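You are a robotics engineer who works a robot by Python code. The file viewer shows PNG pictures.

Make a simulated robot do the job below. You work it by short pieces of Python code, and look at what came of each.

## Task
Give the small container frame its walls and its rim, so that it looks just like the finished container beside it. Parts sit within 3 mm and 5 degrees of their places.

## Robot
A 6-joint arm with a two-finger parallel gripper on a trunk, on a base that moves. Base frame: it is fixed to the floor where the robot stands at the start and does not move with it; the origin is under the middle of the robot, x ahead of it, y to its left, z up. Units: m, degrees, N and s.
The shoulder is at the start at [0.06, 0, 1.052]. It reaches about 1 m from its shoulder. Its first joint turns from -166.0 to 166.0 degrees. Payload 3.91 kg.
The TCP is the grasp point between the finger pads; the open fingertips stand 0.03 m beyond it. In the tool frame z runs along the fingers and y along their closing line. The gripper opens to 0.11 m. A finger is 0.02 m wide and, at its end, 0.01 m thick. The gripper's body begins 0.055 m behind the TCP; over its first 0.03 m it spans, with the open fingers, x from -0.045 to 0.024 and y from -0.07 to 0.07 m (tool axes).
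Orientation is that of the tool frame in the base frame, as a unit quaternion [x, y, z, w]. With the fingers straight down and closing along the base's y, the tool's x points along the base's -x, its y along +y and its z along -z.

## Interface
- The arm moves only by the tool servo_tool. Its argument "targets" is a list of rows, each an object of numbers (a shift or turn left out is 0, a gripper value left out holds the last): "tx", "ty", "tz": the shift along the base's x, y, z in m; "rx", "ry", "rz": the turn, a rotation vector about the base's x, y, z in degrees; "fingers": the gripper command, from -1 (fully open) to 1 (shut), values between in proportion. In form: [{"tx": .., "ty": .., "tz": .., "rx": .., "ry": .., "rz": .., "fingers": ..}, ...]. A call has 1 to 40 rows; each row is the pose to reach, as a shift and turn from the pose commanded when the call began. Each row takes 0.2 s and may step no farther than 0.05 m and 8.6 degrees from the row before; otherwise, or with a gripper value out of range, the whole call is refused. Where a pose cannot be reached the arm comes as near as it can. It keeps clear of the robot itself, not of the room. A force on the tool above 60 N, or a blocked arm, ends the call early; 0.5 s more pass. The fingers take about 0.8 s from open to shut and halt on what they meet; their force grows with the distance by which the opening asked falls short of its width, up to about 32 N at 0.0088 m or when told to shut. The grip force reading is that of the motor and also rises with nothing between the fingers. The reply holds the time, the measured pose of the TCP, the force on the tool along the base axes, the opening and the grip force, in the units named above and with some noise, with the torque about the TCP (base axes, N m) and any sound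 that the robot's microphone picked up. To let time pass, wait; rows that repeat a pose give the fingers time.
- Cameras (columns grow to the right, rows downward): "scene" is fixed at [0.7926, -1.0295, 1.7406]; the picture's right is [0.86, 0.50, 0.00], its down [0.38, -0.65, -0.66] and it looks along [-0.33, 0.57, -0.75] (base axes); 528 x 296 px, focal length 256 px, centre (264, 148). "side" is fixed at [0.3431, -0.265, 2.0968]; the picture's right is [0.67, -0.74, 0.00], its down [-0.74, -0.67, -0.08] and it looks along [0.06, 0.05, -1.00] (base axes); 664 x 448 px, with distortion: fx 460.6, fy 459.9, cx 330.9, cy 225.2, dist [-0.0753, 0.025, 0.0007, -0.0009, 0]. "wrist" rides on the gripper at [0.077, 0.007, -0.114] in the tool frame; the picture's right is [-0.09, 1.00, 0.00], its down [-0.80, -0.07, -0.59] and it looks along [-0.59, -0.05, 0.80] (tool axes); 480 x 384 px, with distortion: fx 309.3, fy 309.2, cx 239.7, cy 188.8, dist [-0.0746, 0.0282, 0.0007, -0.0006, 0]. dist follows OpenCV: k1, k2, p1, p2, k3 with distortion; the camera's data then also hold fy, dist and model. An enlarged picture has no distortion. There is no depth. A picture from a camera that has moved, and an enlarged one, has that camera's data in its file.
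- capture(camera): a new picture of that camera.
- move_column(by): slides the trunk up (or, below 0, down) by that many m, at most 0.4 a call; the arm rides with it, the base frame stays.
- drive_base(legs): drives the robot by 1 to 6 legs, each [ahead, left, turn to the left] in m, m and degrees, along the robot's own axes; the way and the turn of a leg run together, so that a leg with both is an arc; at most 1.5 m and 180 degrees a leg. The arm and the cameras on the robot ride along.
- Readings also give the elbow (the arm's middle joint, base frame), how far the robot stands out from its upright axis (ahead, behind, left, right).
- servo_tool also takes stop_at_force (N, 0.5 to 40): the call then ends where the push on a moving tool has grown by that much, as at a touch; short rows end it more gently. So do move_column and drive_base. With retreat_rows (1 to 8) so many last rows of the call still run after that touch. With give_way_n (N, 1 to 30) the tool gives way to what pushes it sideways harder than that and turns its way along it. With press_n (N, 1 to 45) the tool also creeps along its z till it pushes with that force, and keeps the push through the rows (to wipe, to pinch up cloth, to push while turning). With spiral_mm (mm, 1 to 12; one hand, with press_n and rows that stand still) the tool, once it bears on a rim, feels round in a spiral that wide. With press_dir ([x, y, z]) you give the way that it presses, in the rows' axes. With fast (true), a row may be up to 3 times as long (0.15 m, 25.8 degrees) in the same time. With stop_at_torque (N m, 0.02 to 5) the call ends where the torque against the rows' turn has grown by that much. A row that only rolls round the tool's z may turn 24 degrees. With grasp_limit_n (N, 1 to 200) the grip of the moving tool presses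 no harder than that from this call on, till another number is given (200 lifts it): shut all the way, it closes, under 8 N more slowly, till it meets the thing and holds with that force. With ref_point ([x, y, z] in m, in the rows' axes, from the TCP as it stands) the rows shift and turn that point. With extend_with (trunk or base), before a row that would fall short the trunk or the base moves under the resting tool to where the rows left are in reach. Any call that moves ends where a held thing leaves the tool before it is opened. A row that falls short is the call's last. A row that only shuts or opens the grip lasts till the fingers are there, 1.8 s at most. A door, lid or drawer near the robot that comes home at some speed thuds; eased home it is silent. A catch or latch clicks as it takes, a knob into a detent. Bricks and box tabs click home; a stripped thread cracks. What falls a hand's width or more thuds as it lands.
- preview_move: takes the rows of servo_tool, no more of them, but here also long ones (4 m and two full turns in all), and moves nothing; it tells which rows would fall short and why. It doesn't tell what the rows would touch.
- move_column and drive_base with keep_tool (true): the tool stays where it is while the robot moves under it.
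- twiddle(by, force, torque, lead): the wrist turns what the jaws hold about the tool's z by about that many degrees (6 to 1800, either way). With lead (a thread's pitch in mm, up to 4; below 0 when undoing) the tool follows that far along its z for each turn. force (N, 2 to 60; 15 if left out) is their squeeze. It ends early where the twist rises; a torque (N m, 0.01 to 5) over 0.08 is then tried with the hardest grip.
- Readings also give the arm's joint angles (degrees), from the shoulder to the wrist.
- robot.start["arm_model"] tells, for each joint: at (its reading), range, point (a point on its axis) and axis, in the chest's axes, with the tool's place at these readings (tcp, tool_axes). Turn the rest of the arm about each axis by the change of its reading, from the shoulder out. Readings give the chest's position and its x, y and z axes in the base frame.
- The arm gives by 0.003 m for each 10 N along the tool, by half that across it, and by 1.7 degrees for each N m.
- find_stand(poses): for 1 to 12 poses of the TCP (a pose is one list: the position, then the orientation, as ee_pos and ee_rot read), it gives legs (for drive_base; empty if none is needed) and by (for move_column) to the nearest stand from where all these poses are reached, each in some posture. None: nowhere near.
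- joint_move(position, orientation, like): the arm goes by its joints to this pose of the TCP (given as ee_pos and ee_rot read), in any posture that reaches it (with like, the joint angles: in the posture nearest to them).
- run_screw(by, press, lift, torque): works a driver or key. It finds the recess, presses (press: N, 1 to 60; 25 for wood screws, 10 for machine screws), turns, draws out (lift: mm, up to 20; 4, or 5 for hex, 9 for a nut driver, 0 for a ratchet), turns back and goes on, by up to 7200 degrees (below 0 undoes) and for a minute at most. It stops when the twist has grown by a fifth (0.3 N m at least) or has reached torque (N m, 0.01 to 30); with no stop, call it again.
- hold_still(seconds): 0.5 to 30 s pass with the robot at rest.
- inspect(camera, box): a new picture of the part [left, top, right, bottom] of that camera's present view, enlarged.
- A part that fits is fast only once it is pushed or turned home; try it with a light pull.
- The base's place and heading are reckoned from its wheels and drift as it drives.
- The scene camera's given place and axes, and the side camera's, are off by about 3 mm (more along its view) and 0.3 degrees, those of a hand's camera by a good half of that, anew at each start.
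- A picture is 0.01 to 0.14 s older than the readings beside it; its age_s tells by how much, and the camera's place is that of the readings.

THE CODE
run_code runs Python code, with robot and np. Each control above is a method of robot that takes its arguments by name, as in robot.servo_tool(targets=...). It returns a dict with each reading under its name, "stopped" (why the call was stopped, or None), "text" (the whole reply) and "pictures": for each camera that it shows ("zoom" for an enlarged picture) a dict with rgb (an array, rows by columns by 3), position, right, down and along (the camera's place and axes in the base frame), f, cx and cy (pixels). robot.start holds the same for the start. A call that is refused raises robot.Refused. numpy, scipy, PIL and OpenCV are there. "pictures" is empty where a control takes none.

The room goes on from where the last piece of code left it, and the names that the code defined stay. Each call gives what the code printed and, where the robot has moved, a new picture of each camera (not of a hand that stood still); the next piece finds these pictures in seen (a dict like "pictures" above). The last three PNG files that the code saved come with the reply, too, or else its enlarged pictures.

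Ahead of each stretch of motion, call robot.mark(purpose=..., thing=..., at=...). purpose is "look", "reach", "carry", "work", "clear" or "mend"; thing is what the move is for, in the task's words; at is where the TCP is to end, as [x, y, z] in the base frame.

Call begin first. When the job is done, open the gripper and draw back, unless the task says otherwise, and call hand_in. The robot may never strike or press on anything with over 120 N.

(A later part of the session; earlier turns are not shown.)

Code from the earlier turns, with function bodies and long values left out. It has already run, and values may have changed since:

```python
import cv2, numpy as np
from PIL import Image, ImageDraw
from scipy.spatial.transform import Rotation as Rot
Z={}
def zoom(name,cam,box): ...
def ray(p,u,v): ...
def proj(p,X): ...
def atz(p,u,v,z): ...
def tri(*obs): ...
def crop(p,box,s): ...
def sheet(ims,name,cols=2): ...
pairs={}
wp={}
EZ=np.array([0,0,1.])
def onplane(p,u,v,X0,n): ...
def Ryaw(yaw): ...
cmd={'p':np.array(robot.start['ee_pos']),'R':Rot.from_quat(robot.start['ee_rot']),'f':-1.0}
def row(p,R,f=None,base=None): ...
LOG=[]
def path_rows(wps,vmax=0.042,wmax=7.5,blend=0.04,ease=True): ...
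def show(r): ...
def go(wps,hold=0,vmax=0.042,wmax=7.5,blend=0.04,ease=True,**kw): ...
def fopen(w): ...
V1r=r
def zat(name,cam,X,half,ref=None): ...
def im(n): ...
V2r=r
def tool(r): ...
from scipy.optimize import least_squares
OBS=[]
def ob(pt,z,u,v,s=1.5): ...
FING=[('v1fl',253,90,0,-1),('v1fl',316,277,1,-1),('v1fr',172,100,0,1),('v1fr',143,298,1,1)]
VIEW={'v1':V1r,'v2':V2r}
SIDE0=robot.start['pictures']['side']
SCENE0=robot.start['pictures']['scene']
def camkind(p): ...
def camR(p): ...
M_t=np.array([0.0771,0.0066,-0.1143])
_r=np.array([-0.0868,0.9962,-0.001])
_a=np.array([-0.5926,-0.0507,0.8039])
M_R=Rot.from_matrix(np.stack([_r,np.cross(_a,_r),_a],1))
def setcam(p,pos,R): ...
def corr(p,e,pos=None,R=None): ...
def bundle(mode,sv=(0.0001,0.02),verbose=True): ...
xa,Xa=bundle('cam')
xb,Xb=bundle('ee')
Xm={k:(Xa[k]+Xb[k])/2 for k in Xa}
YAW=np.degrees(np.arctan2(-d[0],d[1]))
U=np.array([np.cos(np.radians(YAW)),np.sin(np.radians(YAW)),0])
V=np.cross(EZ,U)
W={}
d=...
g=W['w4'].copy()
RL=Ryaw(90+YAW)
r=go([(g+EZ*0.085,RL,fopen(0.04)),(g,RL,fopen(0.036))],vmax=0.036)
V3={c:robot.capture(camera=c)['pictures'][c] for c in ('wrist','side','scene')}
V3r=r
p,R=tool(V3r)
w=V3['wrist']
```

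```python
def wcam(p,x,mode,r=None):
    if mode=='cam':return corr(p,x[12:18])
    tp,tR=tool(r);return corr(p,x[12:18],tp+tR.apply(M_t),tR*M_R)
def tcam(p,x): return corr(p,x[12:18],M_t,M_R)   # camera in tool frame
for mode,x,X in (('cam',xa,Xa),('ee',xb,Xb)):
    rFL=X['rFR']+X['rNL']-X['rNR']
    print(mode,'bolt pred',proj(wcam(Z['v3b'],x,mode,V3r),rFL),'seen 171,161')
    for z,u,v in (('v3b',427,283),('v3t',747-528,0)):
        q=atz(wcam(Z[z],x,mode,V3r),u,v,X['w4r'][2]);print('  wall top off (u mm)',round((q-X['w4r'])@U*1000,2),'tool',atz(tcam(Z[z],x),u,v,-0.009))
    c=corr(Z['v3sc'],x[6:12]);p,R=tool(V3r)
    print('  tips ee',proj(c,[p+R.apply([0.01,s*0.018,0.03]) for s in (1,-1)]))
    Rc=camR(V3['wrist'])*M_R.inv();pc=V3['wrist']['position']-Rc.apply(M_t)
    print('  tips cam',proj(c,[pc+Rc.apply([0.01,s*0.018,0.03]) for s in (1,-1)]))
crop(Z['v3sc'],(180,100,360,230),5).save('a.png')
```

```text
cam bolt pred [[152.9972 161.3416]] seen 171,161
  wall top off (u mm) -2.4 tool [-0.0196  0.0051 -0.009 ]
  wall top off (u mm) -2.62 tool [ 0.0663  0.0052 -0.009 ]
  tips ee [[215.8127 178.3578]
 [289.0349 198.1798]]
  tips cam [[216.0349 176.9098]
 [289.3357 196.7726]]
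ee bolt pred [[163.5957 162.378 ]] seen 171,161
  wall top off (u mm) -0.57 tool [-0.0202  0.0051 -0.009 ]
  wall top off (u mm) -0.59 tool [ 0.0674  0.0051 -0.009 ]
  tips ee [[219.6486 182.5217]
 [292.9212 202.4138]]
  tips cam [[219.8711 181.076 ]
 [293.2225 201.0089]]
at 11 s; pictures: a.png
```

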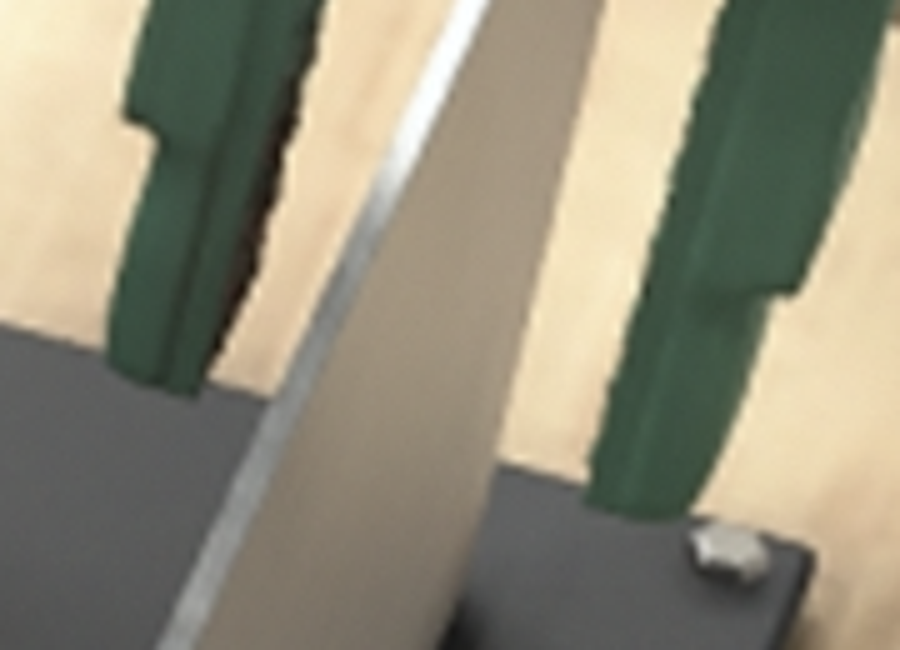

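```python
r=robot.servo_tool(targets=[dict(fingers=1.0)]);cmd['f']=1.0;show(r)
G4r=r
zoom('g4sc','scene',[318,70,362,134]);zoom('g4sd','side',[323,116,363,144]);zoom('g4sl','side',[259,71,299,99]);zoom('g4w','wrist',[160,0,320,230])
sheet([im(k) for k in ('g4sc','g4sd','g4sl','g4w')],'a.png',2)
print(r['text'])
```

```text
t 11.9 stopped None pos [0.5992, 0.0402, 0.9855] err mm [-1.4 -0.4 -0.5] rot err [ 0.16  0.01 -0.17] F [-1.2, 0.7, 0.5] M [-0.03, 0.07, -0.01] grip 0.0027 31.8
time_s: 11.9
ee_pos: [0.5992, 0.0402, 0.9855]
ee_rot: [0.737, -0.676, -0.001, -0.001]
wrist_force: [-1.2, 0.7, 0.5]
mean force: [-0.26, -0.05, 0.16]
moment: [-0.03, 0.07, -0.01]
grip_width: 0.0027
finger_force: 31.8
joint angles: [-11.0, 41.0, 0.0, 77.8, 0.3, 61.0, -84.2]
elbow: [0.2965, 0.0457, 1.409]
joints allow a turn about the tool's z of: [250.0, -80.0]
trunk travel left (down, up): [-0.467, 0.073]
robot x, y, heading: [0.0018, -0.004, -0.1]
stands out: [0.658, 0.28, 0.28, 0.28]
chest position: [0.0005, -0.0004, 1.0529]
chest axes: [[1.0, 0.0, -0.0013], [0.0, 1.0, -0.0003], [0.0013, 0.0003, 1.0]]
at 12 s; pictures: scene, wrist, side, a.png
```

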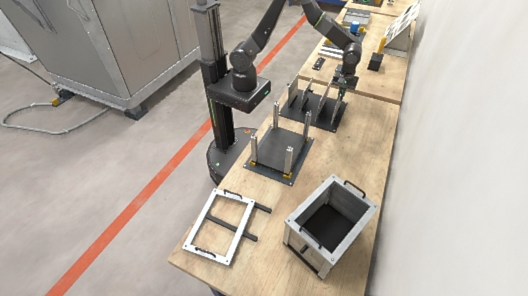

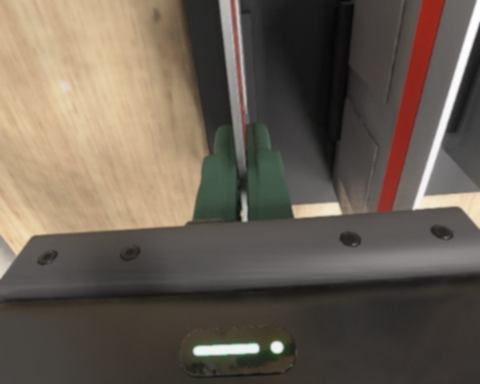

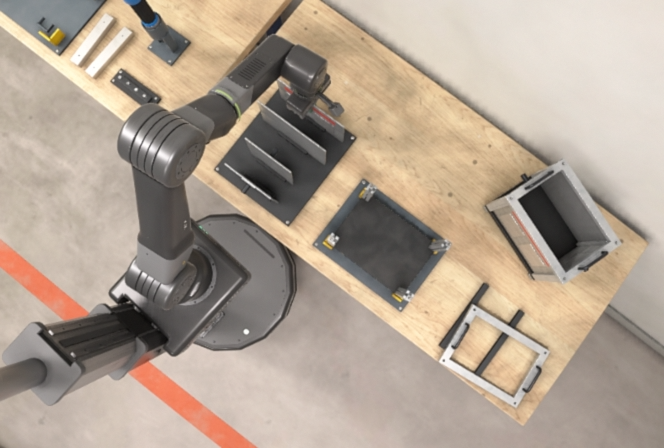

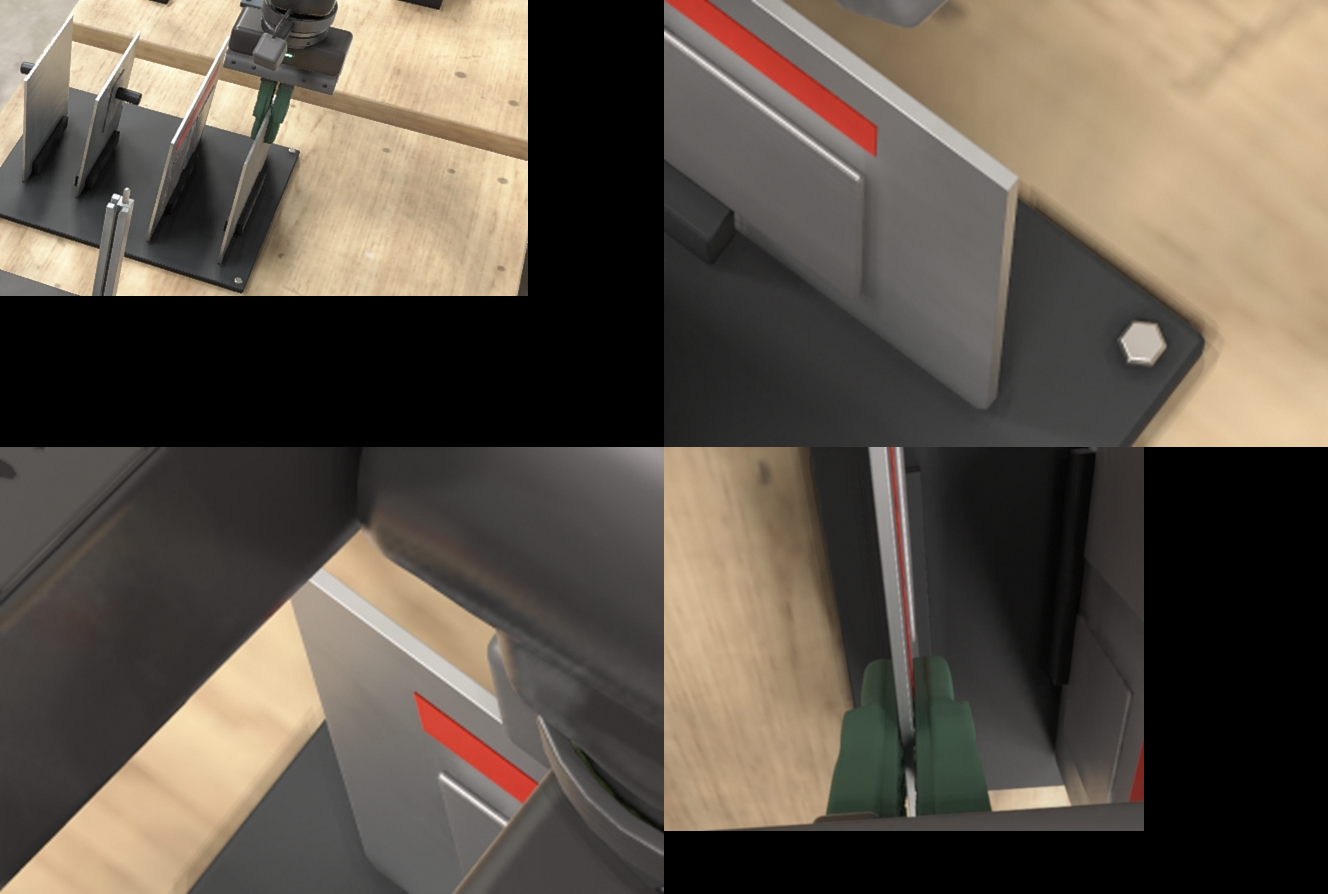

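```python
FC=np.mean([Xm['pin'+k] for k in 'ABCD'],0);FC[2]=Xm['cA'][2];print(FC)
t=FC-U*0.075+EZ*(0.125+0.010)
robot.mark(purpose='carry',thing='long wall',at=(t-EZ*0.143).tolist())
p0=cmd['p'].copy()
r=go([(np.r_[p0[:2],1.075],RL),(np.r_[p0[:2]-V[:2]*0.03-U[:2]*0.01,1.195],RL),(np.r_[t[:2],1.205],RL),(t,RL)],vmax=0.04,blend=0.035)
V4={c:robot.capture(camera=c)['pictures'][c] for c in ('wrist','side','scene')};V4r=r
```

```text
[ 0.4729 -0.3326  1.0251]
t 16.7 stopped None pos [0.398, -0.3382, 1.1614] err mm [-0.2  1.1  1.3] rot err [ 0.33 -0.15  0.16] F [-0.1, 0.3, -2.6] M [-0.03, 0.01, -0.01] grip 0.0027 31.9
at 17 s; pictures: scene, wrist, side
```

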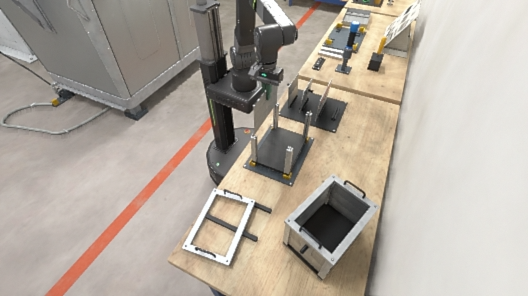

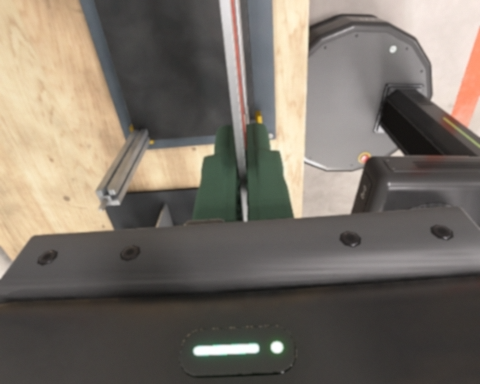

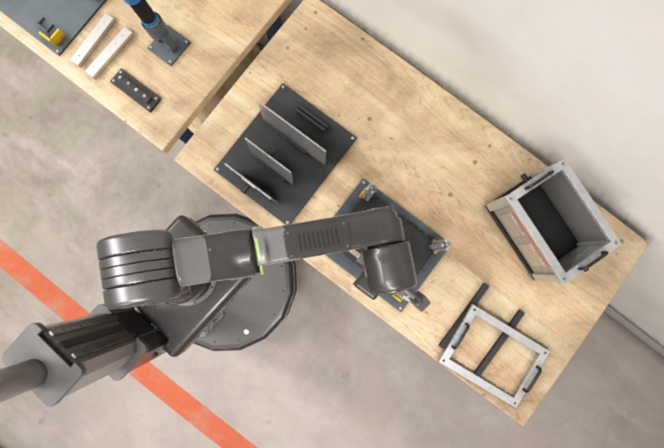

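```python
zoom('v4sA','scene',[268,98,286,114]);zoom('v4sD','scene',[245,128,263,144]);zoom('v4sT','scene',[240,84,272,108]);zoom('v4sT2','scene',[262,62,294,86])
sheet([im(k) for k in ('v4sA','v4sD','v4sT','v4sT2')],'a.png',2)
zoom('v4dA','side',[316,224,360,264]);zoom('v4dD','side',[385,275,430,315]);zoom('v4wB','wrist',[88,180,128,212]);zoom('v4ww','wrist',[160,0,320,230])
sheet([im(k) for k in ('v4dA','v4dD','v4wB','v4ww')],'b.png',2)
print(V4r['text'])
```

```text
time_s: 16.7
ee_pos: [0.398, -0.3382, 1.1614]
ee_rot: [0.739, -0.674, -0.001, -0.003]
wrist_force: [-0.1, 0.3, -2.6]
moment: [-0.03, 0.01, -0.01]
grip_width: 0.0027
finger_force: 31.9
joint angles: [37.3, 23.2, 0.0, 74.8, 0.4, 82.1, -132.5]
elbow: [0.1574, -0.0751, 1.466]
joints allow a turn about the tool's z of: [300.0, -40.0]
trunk travel left (down, up): [-0.467, 0.073]
robot x, y, heading: [0.0018, -0.004, -0.1]
stands out: [0.486, 0.28, 0.28, 0.442]
chest position: [0.0009, -0.0005, 1.0528]
chest axes: [[1.0, 0.0, -0.0007], [0.0, 1.0, 0.001], [0.0007, -0.001, 1.0]]
at 17 s; pictures: a.png, b.png
```

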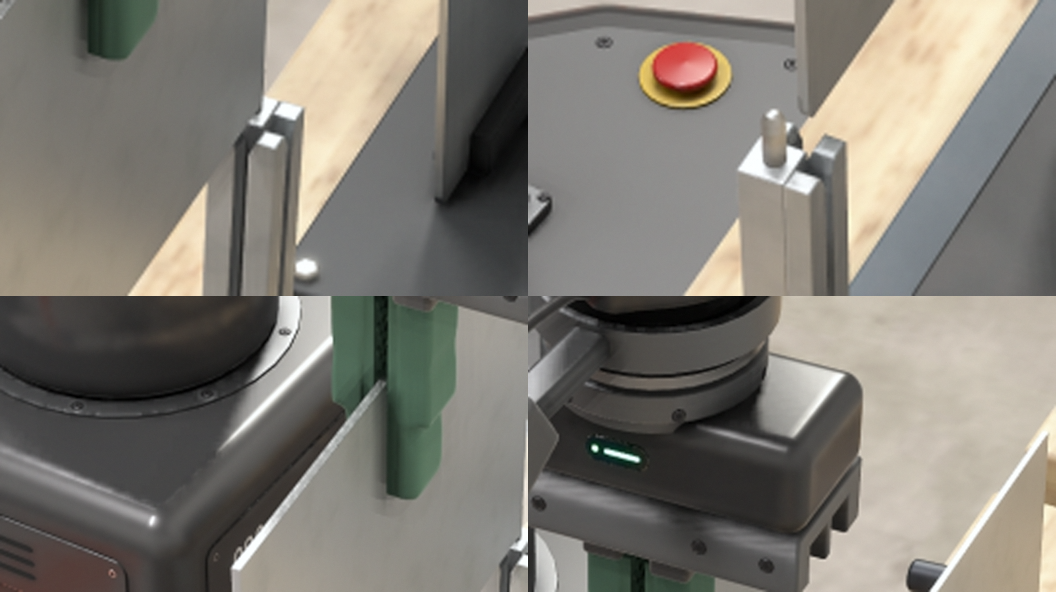

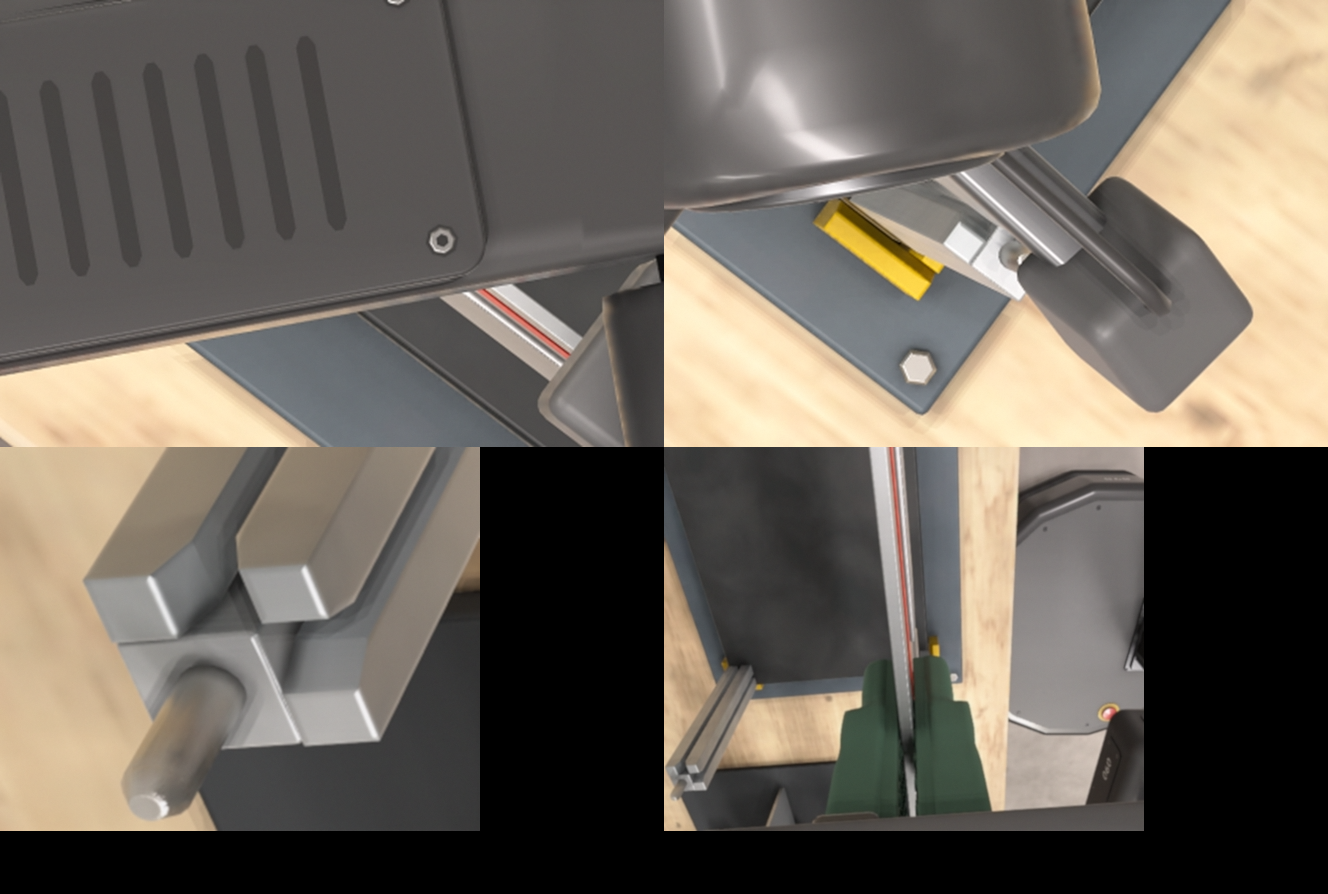

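```python
from scipy.ndimage import map_coordinates, gaussian_filter
XC,XX=xb,Xb       # calibration used for measuring; everything is taken relative to the frame in it
def fixedcam(z):
    p=Z[z];k=camkind(p);return corr(p,XC[0:6] if k=='side' else XC[6:12])
def frame_of(X):
    c=np.mean([X['pin'+k] for k in 'ABCD'],0);c[2]=X['cA'][2]
    d=(X['pinA']+X['pinB']-X['pinC']-X['pinD']);return c,np.degrees(np.arctan2(-d[0],d[1]))
F0,FY=frame_of(XX);FR=Rot.from_euler('z',FY,degrees=True)
def overlay(z,segs,s=2,pts=()):
    c=fixedcam(z) if camkind(Z[z])!='wrist' else Z[z]
    I=im(z);I=I.resize((I.width*s,I.height*s),Image.BICUBIC);d=ImageDraw.Draw(I)
    for a,b in segs:
        q=(proj(c,np.linspace(a,b,int(np.linalg.norm(b-a)/0.0012)+2))+0.5)*s
        for u,v in q:d.ellipse([u-1,v-1,u+1,v+1],fill=(0,255,0))
    for u,v in pts:d.ellipse([(u+.5)*s-2,(v+.5)*s-2,(u+.5)*s+2,(v+.5)*s+2],outline=(255,0,255))
    return I
def wall_edges(L,H=0.135,t=0.0015):
    c=lambda x,y,z:np.array([x*L/2,y*t,z*H]);E=[]
    for y in(-1,1):
        E+=[(c(-1,y,0),c(1,y,0)),(c(-1,y,1),c(1,y,1)),(c(-1,y,0),c(-1,y,1)),(c(1,y,0),c(1,y,1))]
    return E
def pose_of(q,nom):
    # q: offsets (frame axes) of the part's origin and a small turn; nom: (pos in frame coordinates, yaw)
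    R=FR*Rot.from_rotvec(q[3:])*Rot.from_euler('z',nom[1],degrees=True)
    return F0+FR.apply(np.array(nom[0])+q[:3]),R
nom=((-0.075,0,0),90);q=np.array([0,0,0.010,0,0,0.])
def segs_of(q,nom,E):
    p,R=pose_of(q,nom);return [(p+R.apply(a),p+R.apply(b)) for a,b in E]
E4=wall_edges(0.2125)
zoom('v4d2','side',[338,246,358,262])
sheet([overlay(z,segs_of(q,nom,E4),1) for z in ('v4sA','v4sD','v4sT','v4d2')],'a.png',2)
sheet([crop(Z['v4sA'],(200,40,320,160),5),crop(Z['v4sD'],(220,60,340,180),5),crop(Z['v4sT'],(190,200,286,296),6),im('v4d2')],'b.png',2)
```

```text
at 17 s; pictures: a.png, b.png
```

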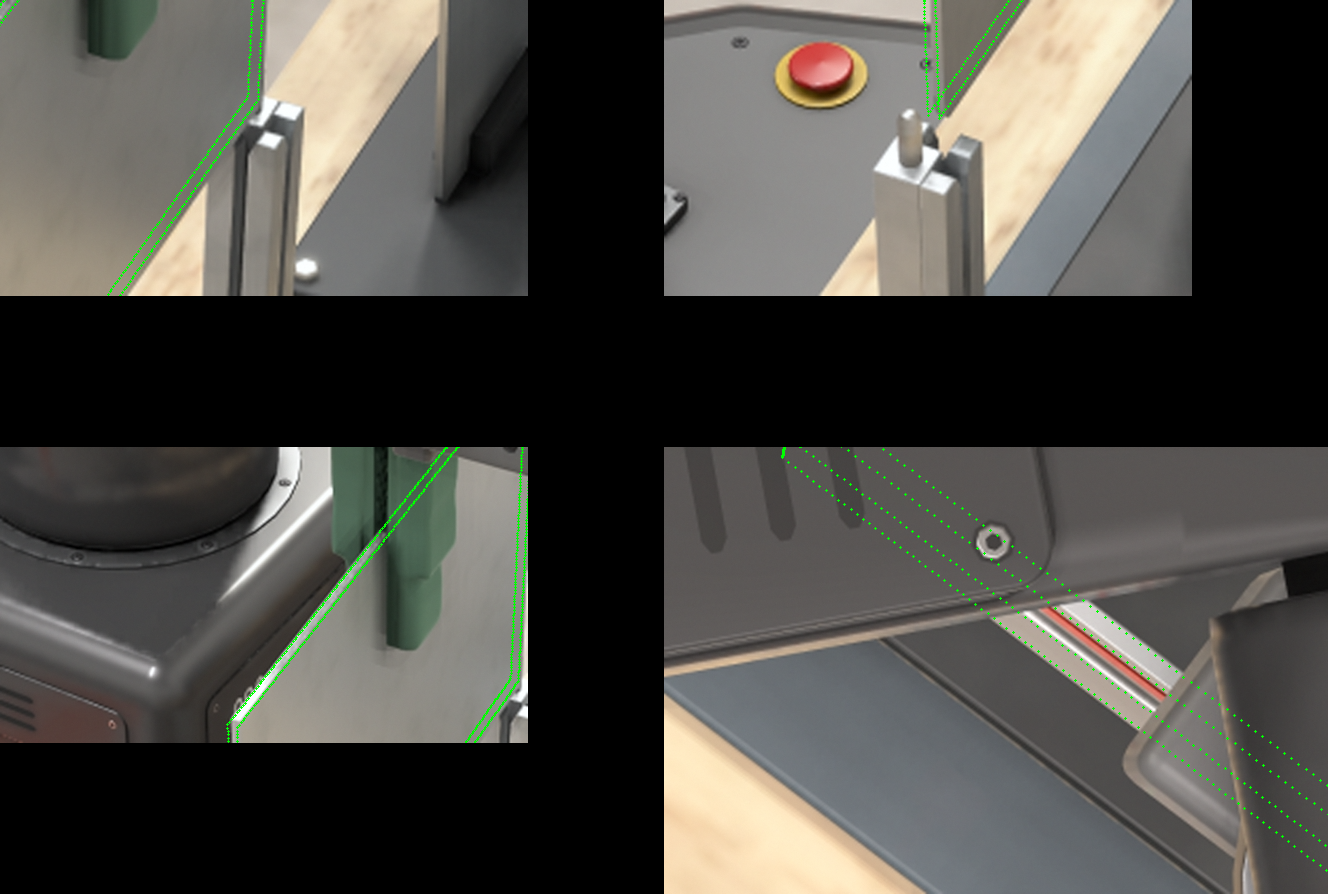

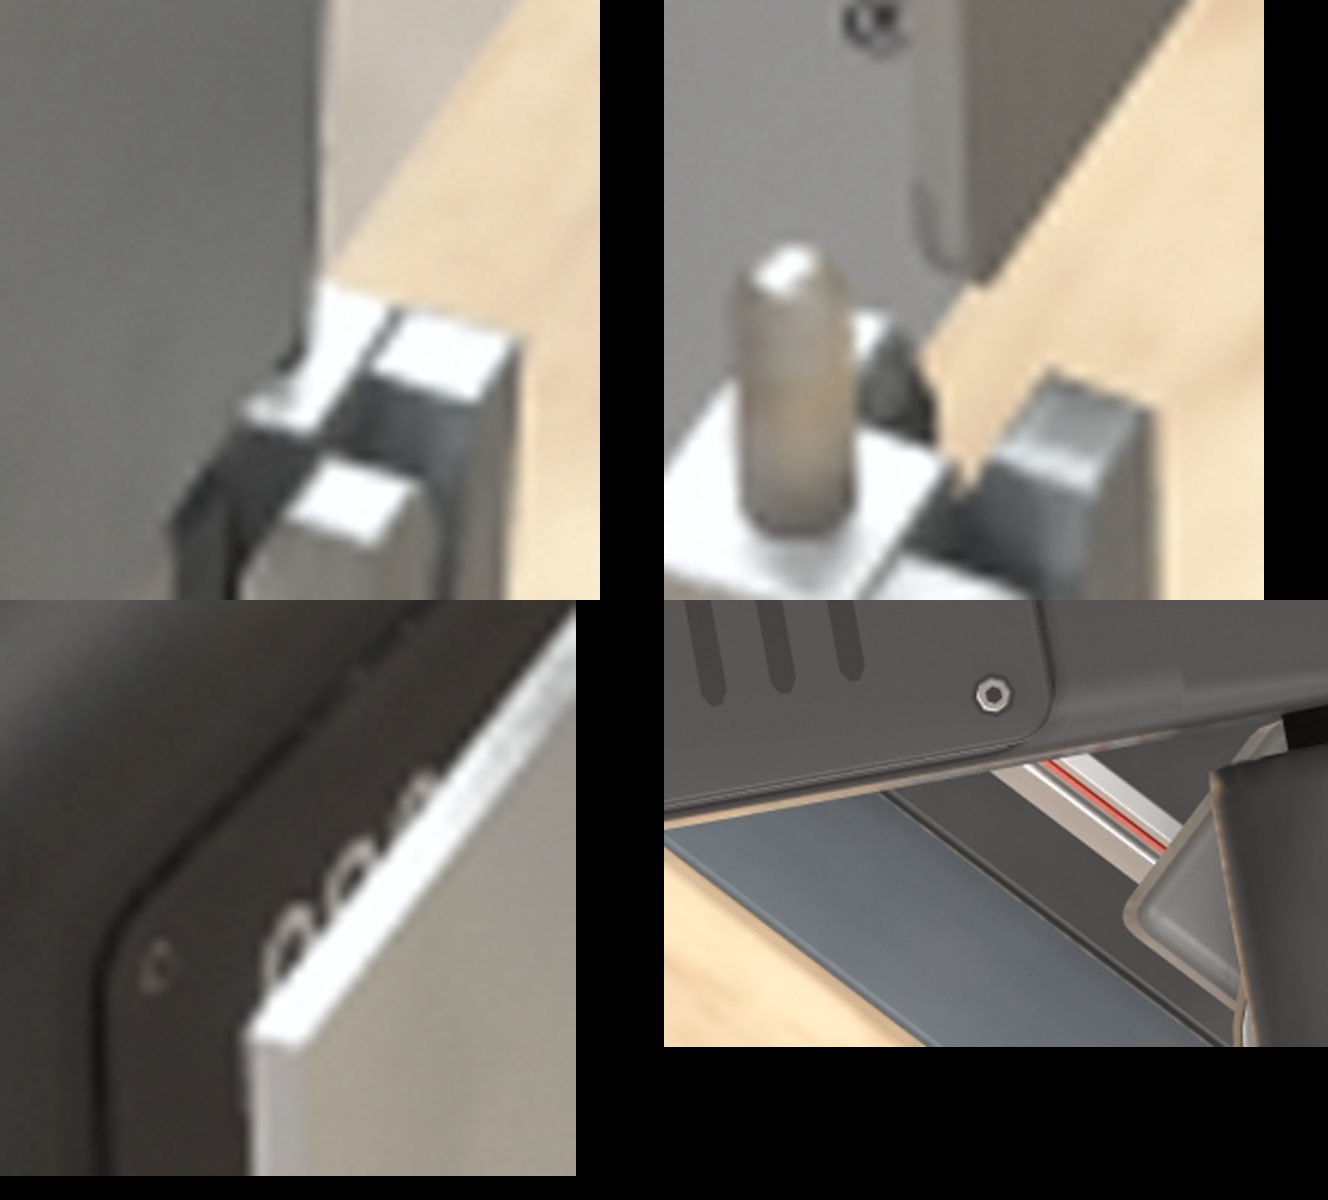

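```python
def find_edges(spec,q,nom,rad=8):
    p,R=pose_of(q,nom);out=[]
    for z,a,b,pol in spec:
        c=fixedcam(z);g=gaussian_filter(Z[z]['rgb'].astype(float).mean(2),0.8);a=np.array(a,float);b=np.array(b,float)
        uv=proj(c,[p+R.apply(a),p+R.apply(b)]);d=uv[1]-uv[0];n_=max(2,int(np.linalg.norm(d)/14));d/=np.linalg.norm(d);nr=np.array([-d[1],d[0]])
        if nr[0]<0:nr=-nr
        for t in (np.arange(n_)+.5)/n_:
            m=proj(c,p+R.apply(a+(b-a)*t))[0];s=np.arange(-rad,rad+.01,0.25)
            if not(4<m[0]<g.shape[1]-4 and 4<m[1]<g.shape[0]-4):continue
            prof=np.mean([map_coordinates(g,[m[1]+s*nr[1]+k*d[1],m[0]+s*nr[0]+k*d[0]],order=3,mode='nearest') for k in range(-4,5)],0)
            gr=np.gradient(prof,s);gr=np.abs(gr) if pol==0 else gr*pol;i=np.argmax(gr)
            if 1<i<len(s)-2 and gr[i]>2: out.append((z,a,b,m+s[i]*nr))
    return out
def fit_pose(pts,q0,nom,prior=(.003,.003,.002,.01,.01,.01),extra=()):
    C={z:fixedcam(z) for z in {o[0] for o in pts}|{o[0] for o in extra}}
    def res(q):
        p,R=pose_of(q,nom);r=[]
        for z,a,b,m in pts:
            uv=proj(C[z],[p+R.apply(a),p+R.apply(b)]);d=uv[1]-uv[0];d/=np.linalg.norm(d);e=m-uv[0]
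            r.append((e[0]*d[1]-e[1]*d[0])/(1.5*C[z]['f']/4000))
        for z,a,m in extra: r+=list((proj(C[z],p+R.apply(a))[0]-m)/(1.0*C[z]['f']/4000))
        return np.r_[r,(q-q0)/np.array(prior)]
    s=least_squares(res,q0,x_scale=1e-3,loss='soft_l1');sd=np.sqrt(np.diag(np.linalg.inv(s.jac.T@s.jac)))
    print('offset mm (u,v,z)',np.round(s.x[:3]*1000,2),'turn deg',np.round(np.degrees(s.x[3:]),2),'sd',np.round(sd[:3]*1000,2),np.round(np.degrees(sd[3:]),2),'rms',np.round(np.sqrt(np.mean(s.fun[:-6]**2)),2),len(pts))
    return s.x
h=0.10625;t_=0.0015;H=0.135
spec=[('v4sA',(h,-t_,0.004),(h,-t_,0.035),1),('v4sA',(0.035,-t_,0),(0.07,-t_,0),1),('v4sD',(-0.104,-t_,0),(-0.07,-t_,0),1),('v4sD',(-h,-t_,0.003),(-h,-t_,0.035),-1),
('v4sT',(-0.075,t_,H),(-0.035,t_,H),1),('v4sT',(-h,t_,0.124),(-h,t_,0.134),1),('v4sT',(-0.104,-t_,H),(-0.085,-t_,H),-1),('v4d2',(0.059,-t_,H),(0.071,-t_,H),-1),('v4d2',(0.062,t_,0),(0.08,t_,0),1)]
pts=find_edges(spec,q,nom,12)
ex=[('v4sD',(-h,-t_,0),(220+(985-664)/5-.5,60+290/5-.5)),('v4sT',(-h,-t_,H),(190+298/6-.5,200+448/6-.5)),('v4sA',(h,-t_,0),(200+308/5-.5,40+355/5-.5))]
q1=fit_pose(pts,q,nom,extra=ex);q1n=fit_pose(pts,q,nom)
sheet([overlay(z,segs_of(q1,nom,E4),1,[o[3] for o in pts if o[0]==z]) for z in ('v4sA','v4sD','v4sT','v4d2')],'a.png',2)
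print('ee rel',FR.inv().apply(np.array(V4r['ee_pos'])-F0))
```

```text
offset mm (u,v,z) [0.8  1.51 7.87] turn deg [-0.78 -0.88  0.17] sd [0.43 0.95 0.97] [0.12 0.1  0.08] rms 1.37 40
offset mm (u,v,z) [0.75 1.93 8.04] turn deg [-0.26 -0.92  0.07] sd [0.52 1.23 1.12] [0.26 0.12 0.09] rms 1.34 40
ee rel [-0.0747  0.002   0.1346]
at 17 s; pictures: a.png
```

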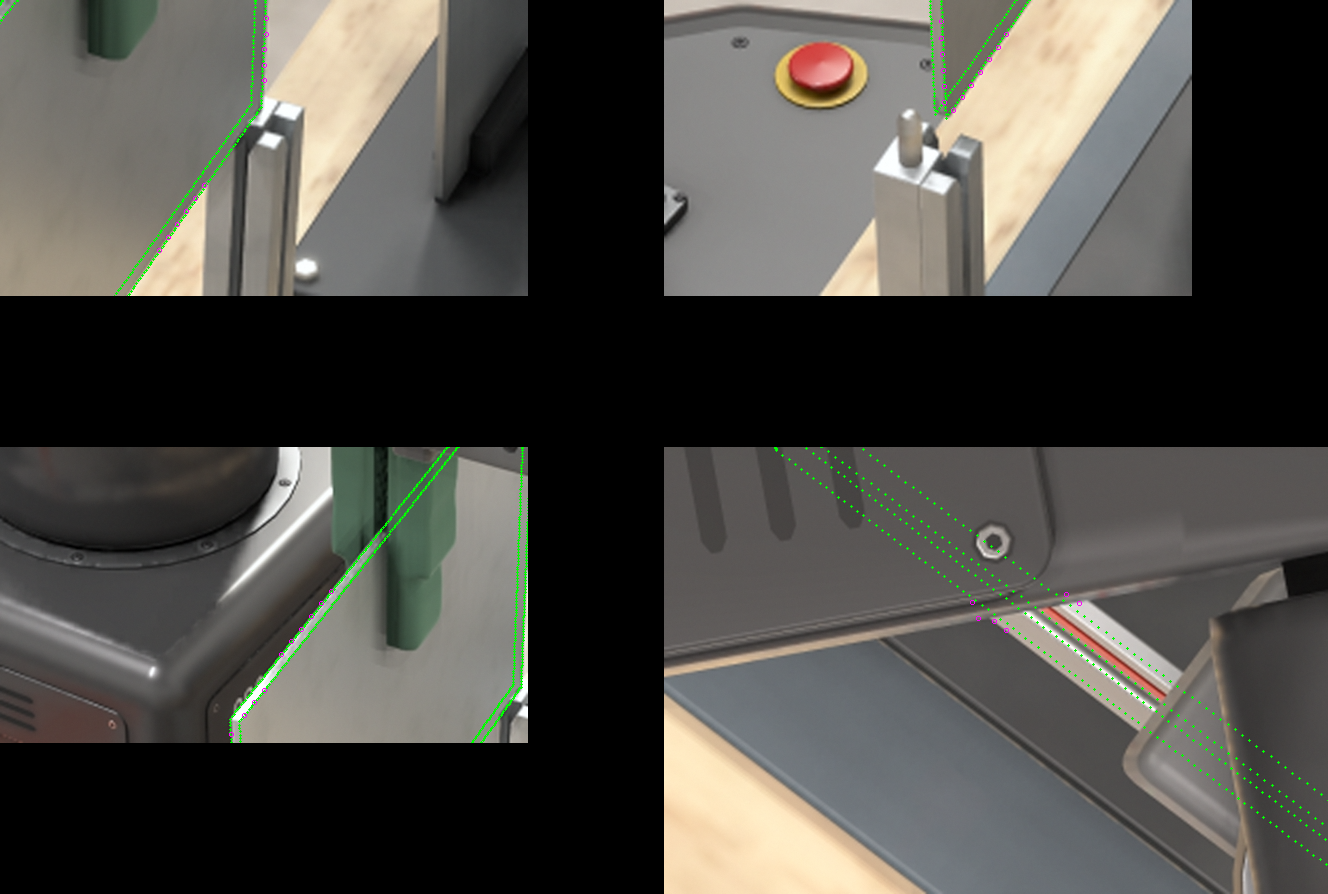

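```python
def seg_px(z,a,b,q,nom,axis,lo,hi,pol):
    p,R=pose_of(q,nom);a=np.array(a,float);b=np.array(b,float);ts=np.linspace(0,1,800)
    uv=proj(fixedcam(z),p+R.apply(a+np.outer(ts,b-a)));k=ts[(uv[:,axis]>=lo)&(uv[:,axis]<=hi)]
    return (z,a+(b-a)*k.min(),a+(b-a)*k.max(),pol)
spec=spec[:7]+[seg_px('v4d2',(-h,-t_,H),(h,-t_,H),q,nom,0,435,510,-1),seg_px('v4d2',(-h,t_,0),(h,t_,0),q,nom,0,345,465,1)]
pts=find_edges(spec,q,nom,10)
q1=fit_pose(pts,q,nom,extra=ex);q1n=fit_pose(pts,q,nom)
sheet([overlay(z,segs_of(q1,nom,E4),1,[o[3] for o in pts if o[0]==z]) for z in ('v4sA','v4sD','v4sT','v4d2')],'a.png',2)
zoom('v4bA','wrist',[256,122,296,154]);zoom('v4pB','wrist',[112,118,162,158])
sheet([im('v4bA'),im('v4pB')],'b.png')
for mode,x,X in (('cam',xa,Xa),('ee',xb,Xb)):
    c=wcam(Z['v4wB'],x,mode,V4r)
    for k,u,v in (('pinB',147,806-447),('kB',255,635-447)):
        print(mode,k,np.round(FR.inv().apply(atz(c,u,v,X[k][2])-X[k])*1000,2))
```

```text
offset mm (u,v,z) [0.56 1.65 7.91] turn deg [-0.76 -0.61  0.07] sd [0.35 0.8  0.77] [0.12 0.11 0.07] rms 1.98 50
offset mm (u,v,z) [0.39 2.17 8.22] turn deg [-0.64 -0.44 -0.01] sd [0.33 0.79 0.71] [0.22 0.13 0.08] rms 1.84 50
cam pinB [1.8  1.66 0.  ]
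cam kB [2.25 2.09 0.  ]
ee pinB [-1.36 -0.08  0.  ]
ee kB [-0.8   0.52  0.  ]
at 17 s; pictures: a.png, b.png
```

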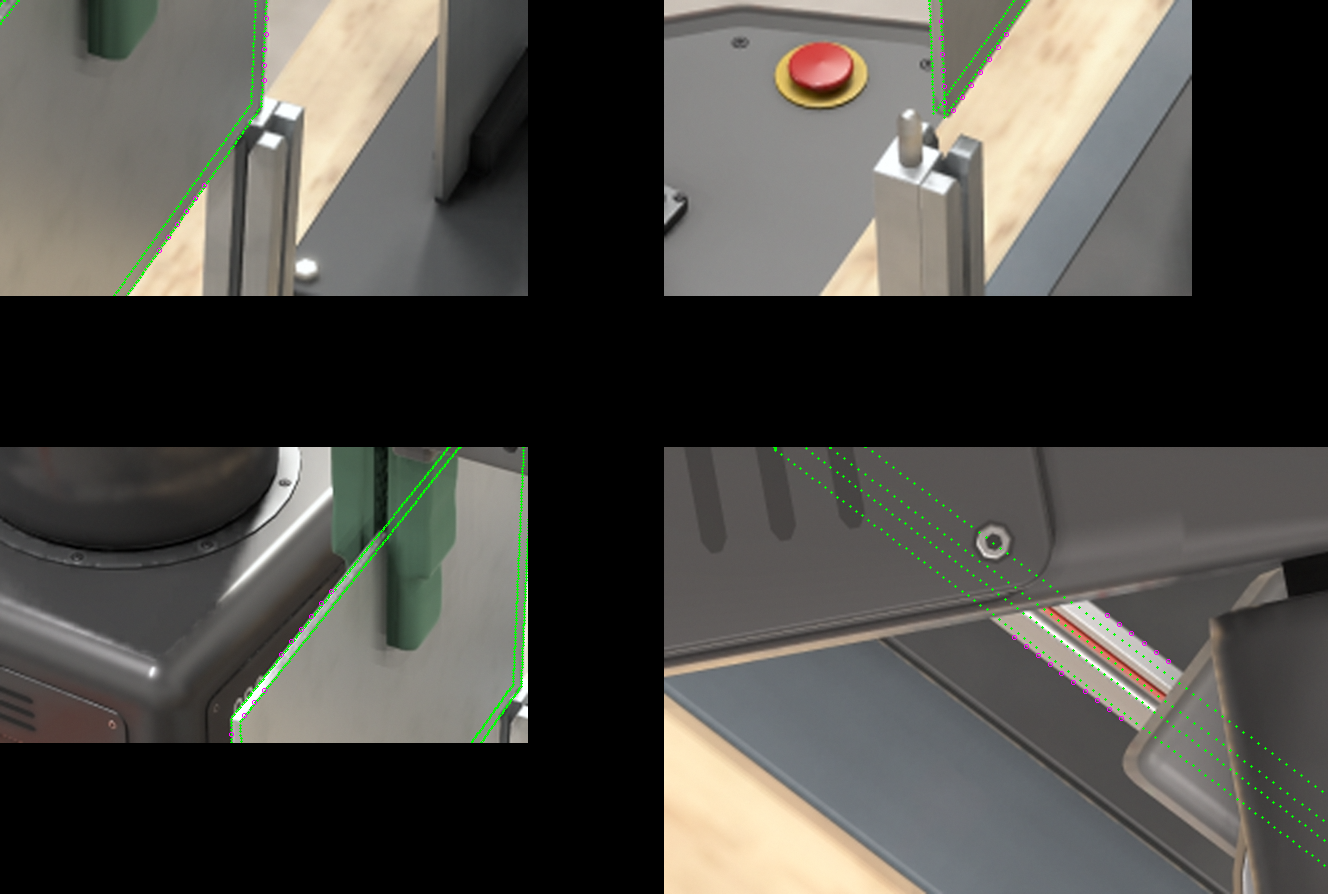

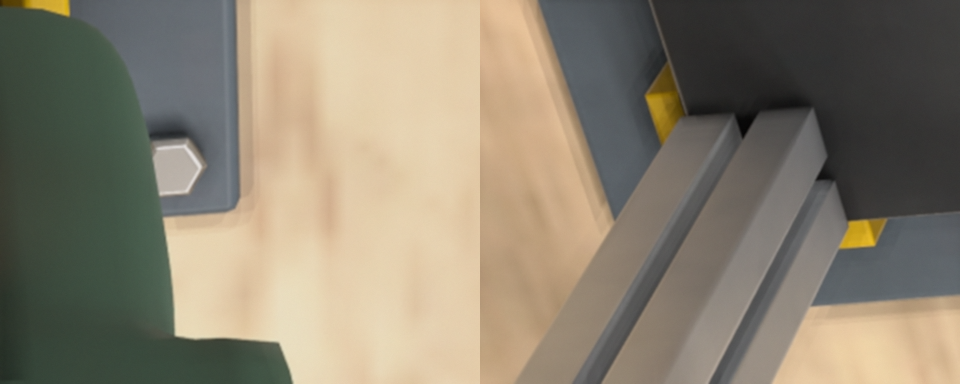

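```python
def adjust(dp,drot,pivot):
    """new commanded pose: shift dp (frame axes), turn drot (deg, frame axes) about a world pivot"""
    dR=Rot.from_rotvec(FR.apply(np.radians(drot)));return pivot+dR.apply(cmd['p']-pivot)+FR.apply(dp),dR*cmd['R']
def rows_call(poses,f=None,**kw):
    rows=[row(p,R,f) for p,R in poses];r=robot.servo_tool(targets=rows,**kw);LOG.append(r)
    if r['stopped']: cmd.update(p=np.array(r['ee_pos']),R=Rot.from_quat(r['ee_rot']));print(r['text'])
    else: cmd.update(p=np.array(poses[-1][0]),R=poses[-1][1])
    if f is not None:cmd['f']=f
    show(r);print('  ee rel frame',np.round(FR.inv().apply(np.array(r['ee_pos'])-F0)*1000,1));return r
p1,R1=adjust([-0.0005,-0.0016,0],[0.3,0.25,-0.1],cmd['p']-EZ*0.125)
r=rows_call([(p1-EZ*d,R1) for d in (0.002,0.005,0.009,0.014,0.019,0.024)],stop_at_force=4)
zoom('x1','scene',[268,98,286,114]);zoom('x2','scene',[245,128,263,144]);sheet([im('x1'),im('x2')],'a.png')
```

```text
t 18.5 stopped None pos [0.3985, -0.3424, 1.137] err mm [ 0.1 -0.9  0.9] rot err [0.2  0.07 0.26] F [-0.4, 2.5, -2.6] M [0.13, 0.0, -0.01] grip 0.0027 31.6
  ee rel frame [-74.5  -2.3 110.2]
at 18 s; pictures: scene, wrist, side, a.png
```

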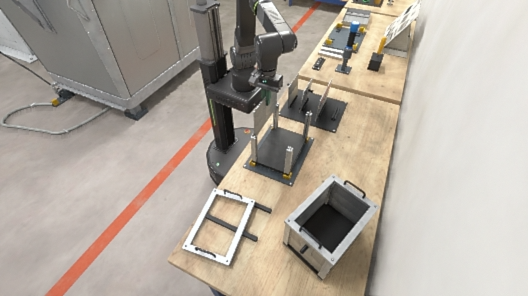

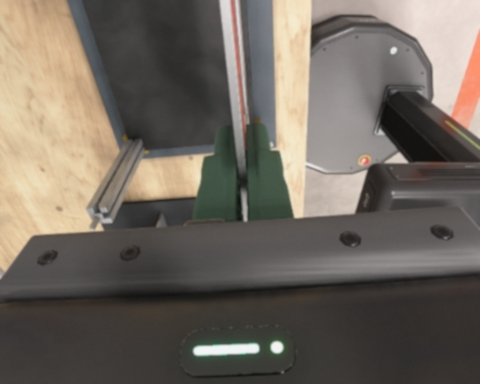

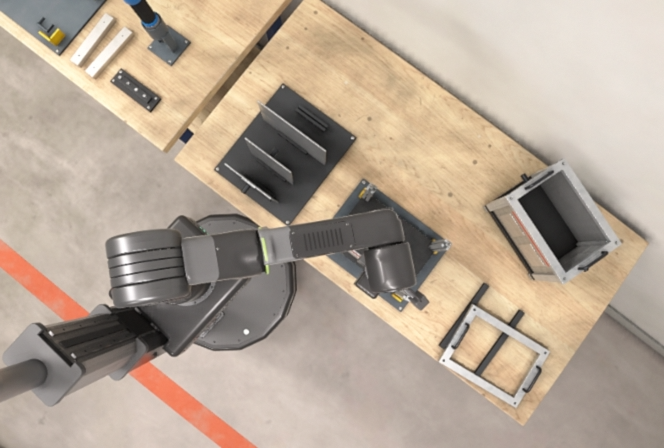

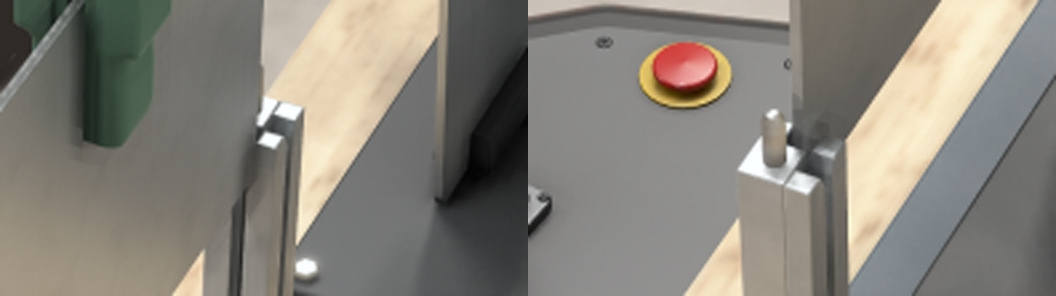

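```python
p1=cmd['p']+V*0.001;R1=cmd['R']
ds=[0.01,0.03,0.05,0.07,0.09,0.108,0.114,0.118,0.121,0.124]
r=rows_call([(p1-EZ*d,R1) for d in ds],stop_at_force=7)
zoom('x1','scene',[268,98,286,114]);zoom('x2','scene',[245,128,263,144]);zoom('x3','scene',[235,100,325,195]);sheet([im('x1'),im('x2'),im('x3')],'a.png')
```

```text
t 23.9 stopped None pos [0.3976, -0.3394, 1.0144] err mm [-0.7  1.1  2.3] rot err [0.11 0.15 0.1 ] F [-1.5, -0.6, -1.8] M [0.09, 0.0, -0.04] grip 0.0027 31.8
  ee rel frame [-75.2   0.8 -12.4]
at 24 s; pictures: scene, wrist, side, a.png
```

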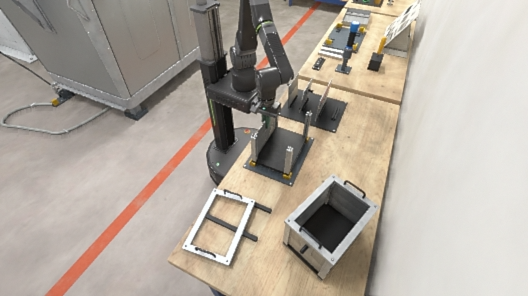

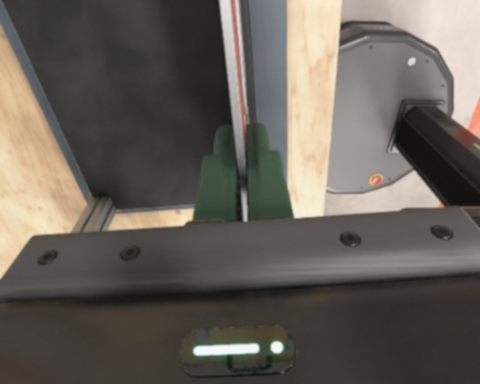

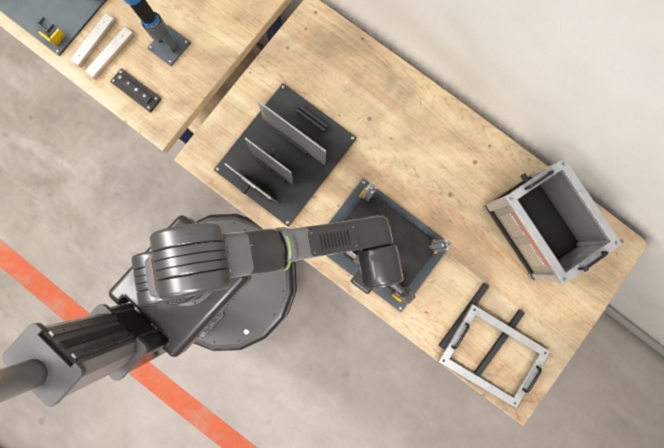

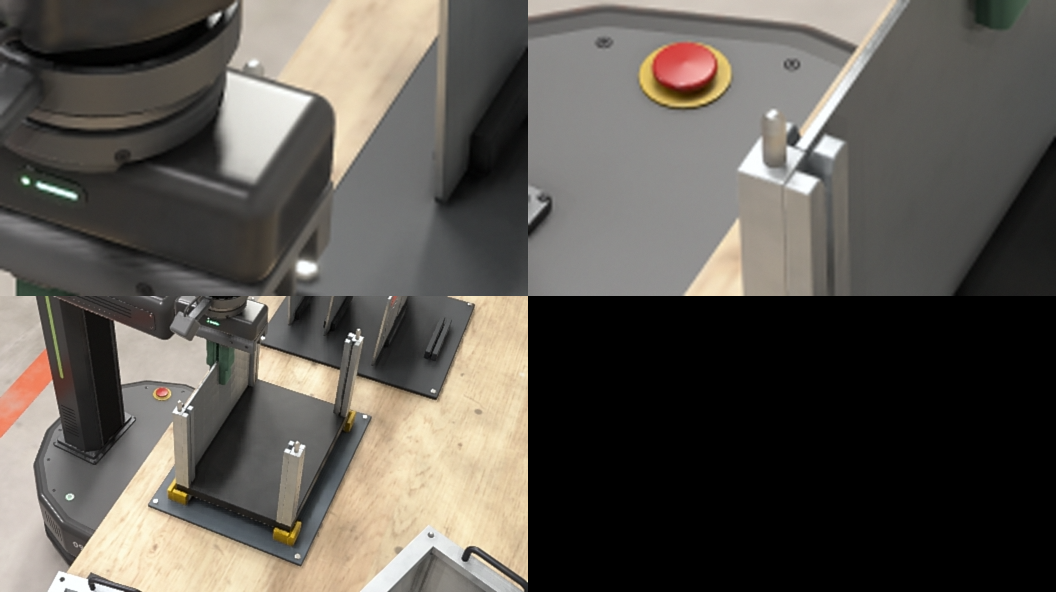

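```python
X,e=tri((wcam(Z['v4pB'],xb,'ee',V4r),332,108),(fixedcam('pB'),311,384));print('floor',FR.inv().apply(X-F0),e)
p1=cmd['p'].copy();R1=cmd['R']
r=rows_call([(p1-EZ*d,R1) for d in (0.001,0.002,0.003,0.004)],stop_at_force=3)
```

```text
floor [ 0.0645  0.1    -0.1387] [0.0005084771618797492, 0.0005084771618797372]
time_s: 24.8
ee_pos: [0.3976, -0.3396, 1.0146]
ee_rot: [0.738, -0.675, -0.005, 0.0]
wrist_force: [-1.1, 0.7, -4.0]
moment: [0.0, -0.02, -0.03]
grip_width: 0.0027
finger_force: 31.6
joint angles: [37.2, 32.3, 0.0, 87.5, 0.1, 60.6, -132.4]
elbow: [0.2069, -0.1138, 1.4443]
joints allow a turn about the tool's z of: [300.0, -40.0]
trunk travel left (down, up): [-0.467, 0.073]
robot x, y, heading: [0.0018, -0.004, -0.1]
stands out: [0.496, 0.28, 0.28, 0.443]
chest position: [0.001, -0.0007, 1.0528]
chest axes: [[1.0, 0.0001, -0.0007], [-0.0001, 1.0, 0.0011], [0.0007, -0.0011, 1.0]]
stopped in row 2: the force on the tool changed by as much as was asked; the commanded pose now lies on the row's line, as far along as the tool got
t 24.8 stopped stopped in row 2: the force on the tool changed by as much as was asked; the commanded pose now lies on the row's line, as far along as the tool got pos [0.3976, -0.3396, 1.0146] err mm [0. 0. 0.] rot err [0. 0. 0.] F [-1.1, 0.7, -4.0] M [0.0, -0.02, -0.03] grip 0.0027 31.6
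  ee rel frame [-75.2   0.6 -12.2]
at 25 s; pictures: scene, wrist, side
```

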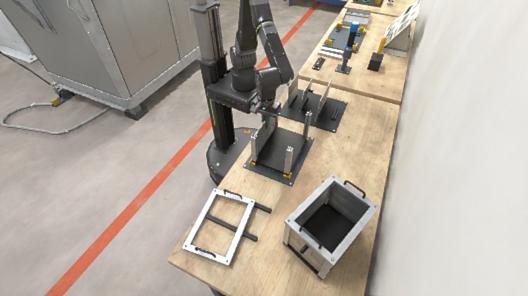

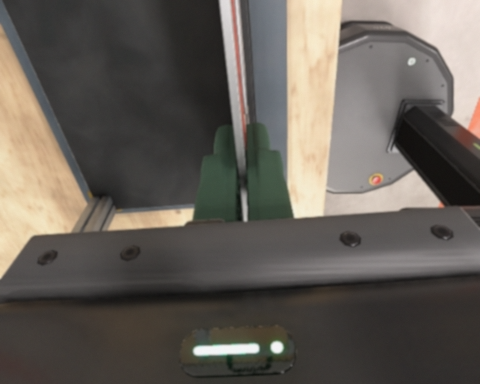

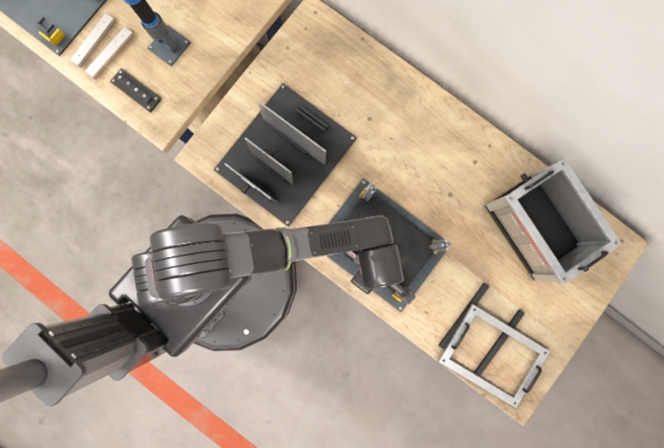

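```python
Wb={}
for w in ('w1','w2','w3','w4'):
    l,r_,b=Xb[w+'l'],Xb[w+'r'],Xb[w+'rb'];Wb[w]=(l+r_)/2+U*((b-r_)@U)
print(Wb)
robot.mark(purpose='clear',thing='long wall',at=(cmd['p']+EZ*0.085).tolist())
r=robot.servo_tool(targets=[dict(fingers=fopen(0.036))]);cmd['f']=fopen(0.036);show(r)
g=Wb['w3']-EZ*0.011
robot.mark(purpose='reach',thing='second long wall',at=g.tolist())
p0=cmd['p'].copy()
r=go([(np.r_[p0[:2],1.11],RL),(np.r_[g[:2],1.10],RL),(g,RL)],vmax=0.04,blend=0.035)
V5={c:robot.capture(camera=c)['pictures'][c] for c in ('wrist','side','scene')};V5r=r
zoom('v5t','wrist',[200,0,260,48]);zoom('v5f','wrist',[180,100,310,204])
zoom('x1','side',[318,228,346,254]);zoom('x2','side',[390,282,418,308])
sheet([im('v5t'),im('v5f'),im('x1'),im('x2')],'a.png')
```

```text
{'w1': array([0.361 , 0.0177, 0.9977]), 'w2': array([0.4253, 0.0234, 0.9976]), 'w3': array([0.5201, 0.0319, 0.9977]), 'w4': array([0.5996, 0.039 , 0.9977])}
t 25.3 stopped None pos [0.3988, -0.3398, 1.0153] err mm [ 1.2 -0.2  0.7] rot err [-0.08 -0.08 -0.  ] F [-0.1, 0.6, -0.4] M [-0.02, -0.01, -0.01] grip 0.0356 0.1
t 29.8 stopped None pos [0.5212, 0.0296, 0.9853] err mm [ 1.1 -2.3 -1.4] rot err [ 0.01 -0.16 -0.  ] F [0.1, 0.5, 1.1] M [-0.02, -0.01, -0.01] grip 0.0356 0.2
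at 30 s; pictures: scene, wrist, side, a.png
```

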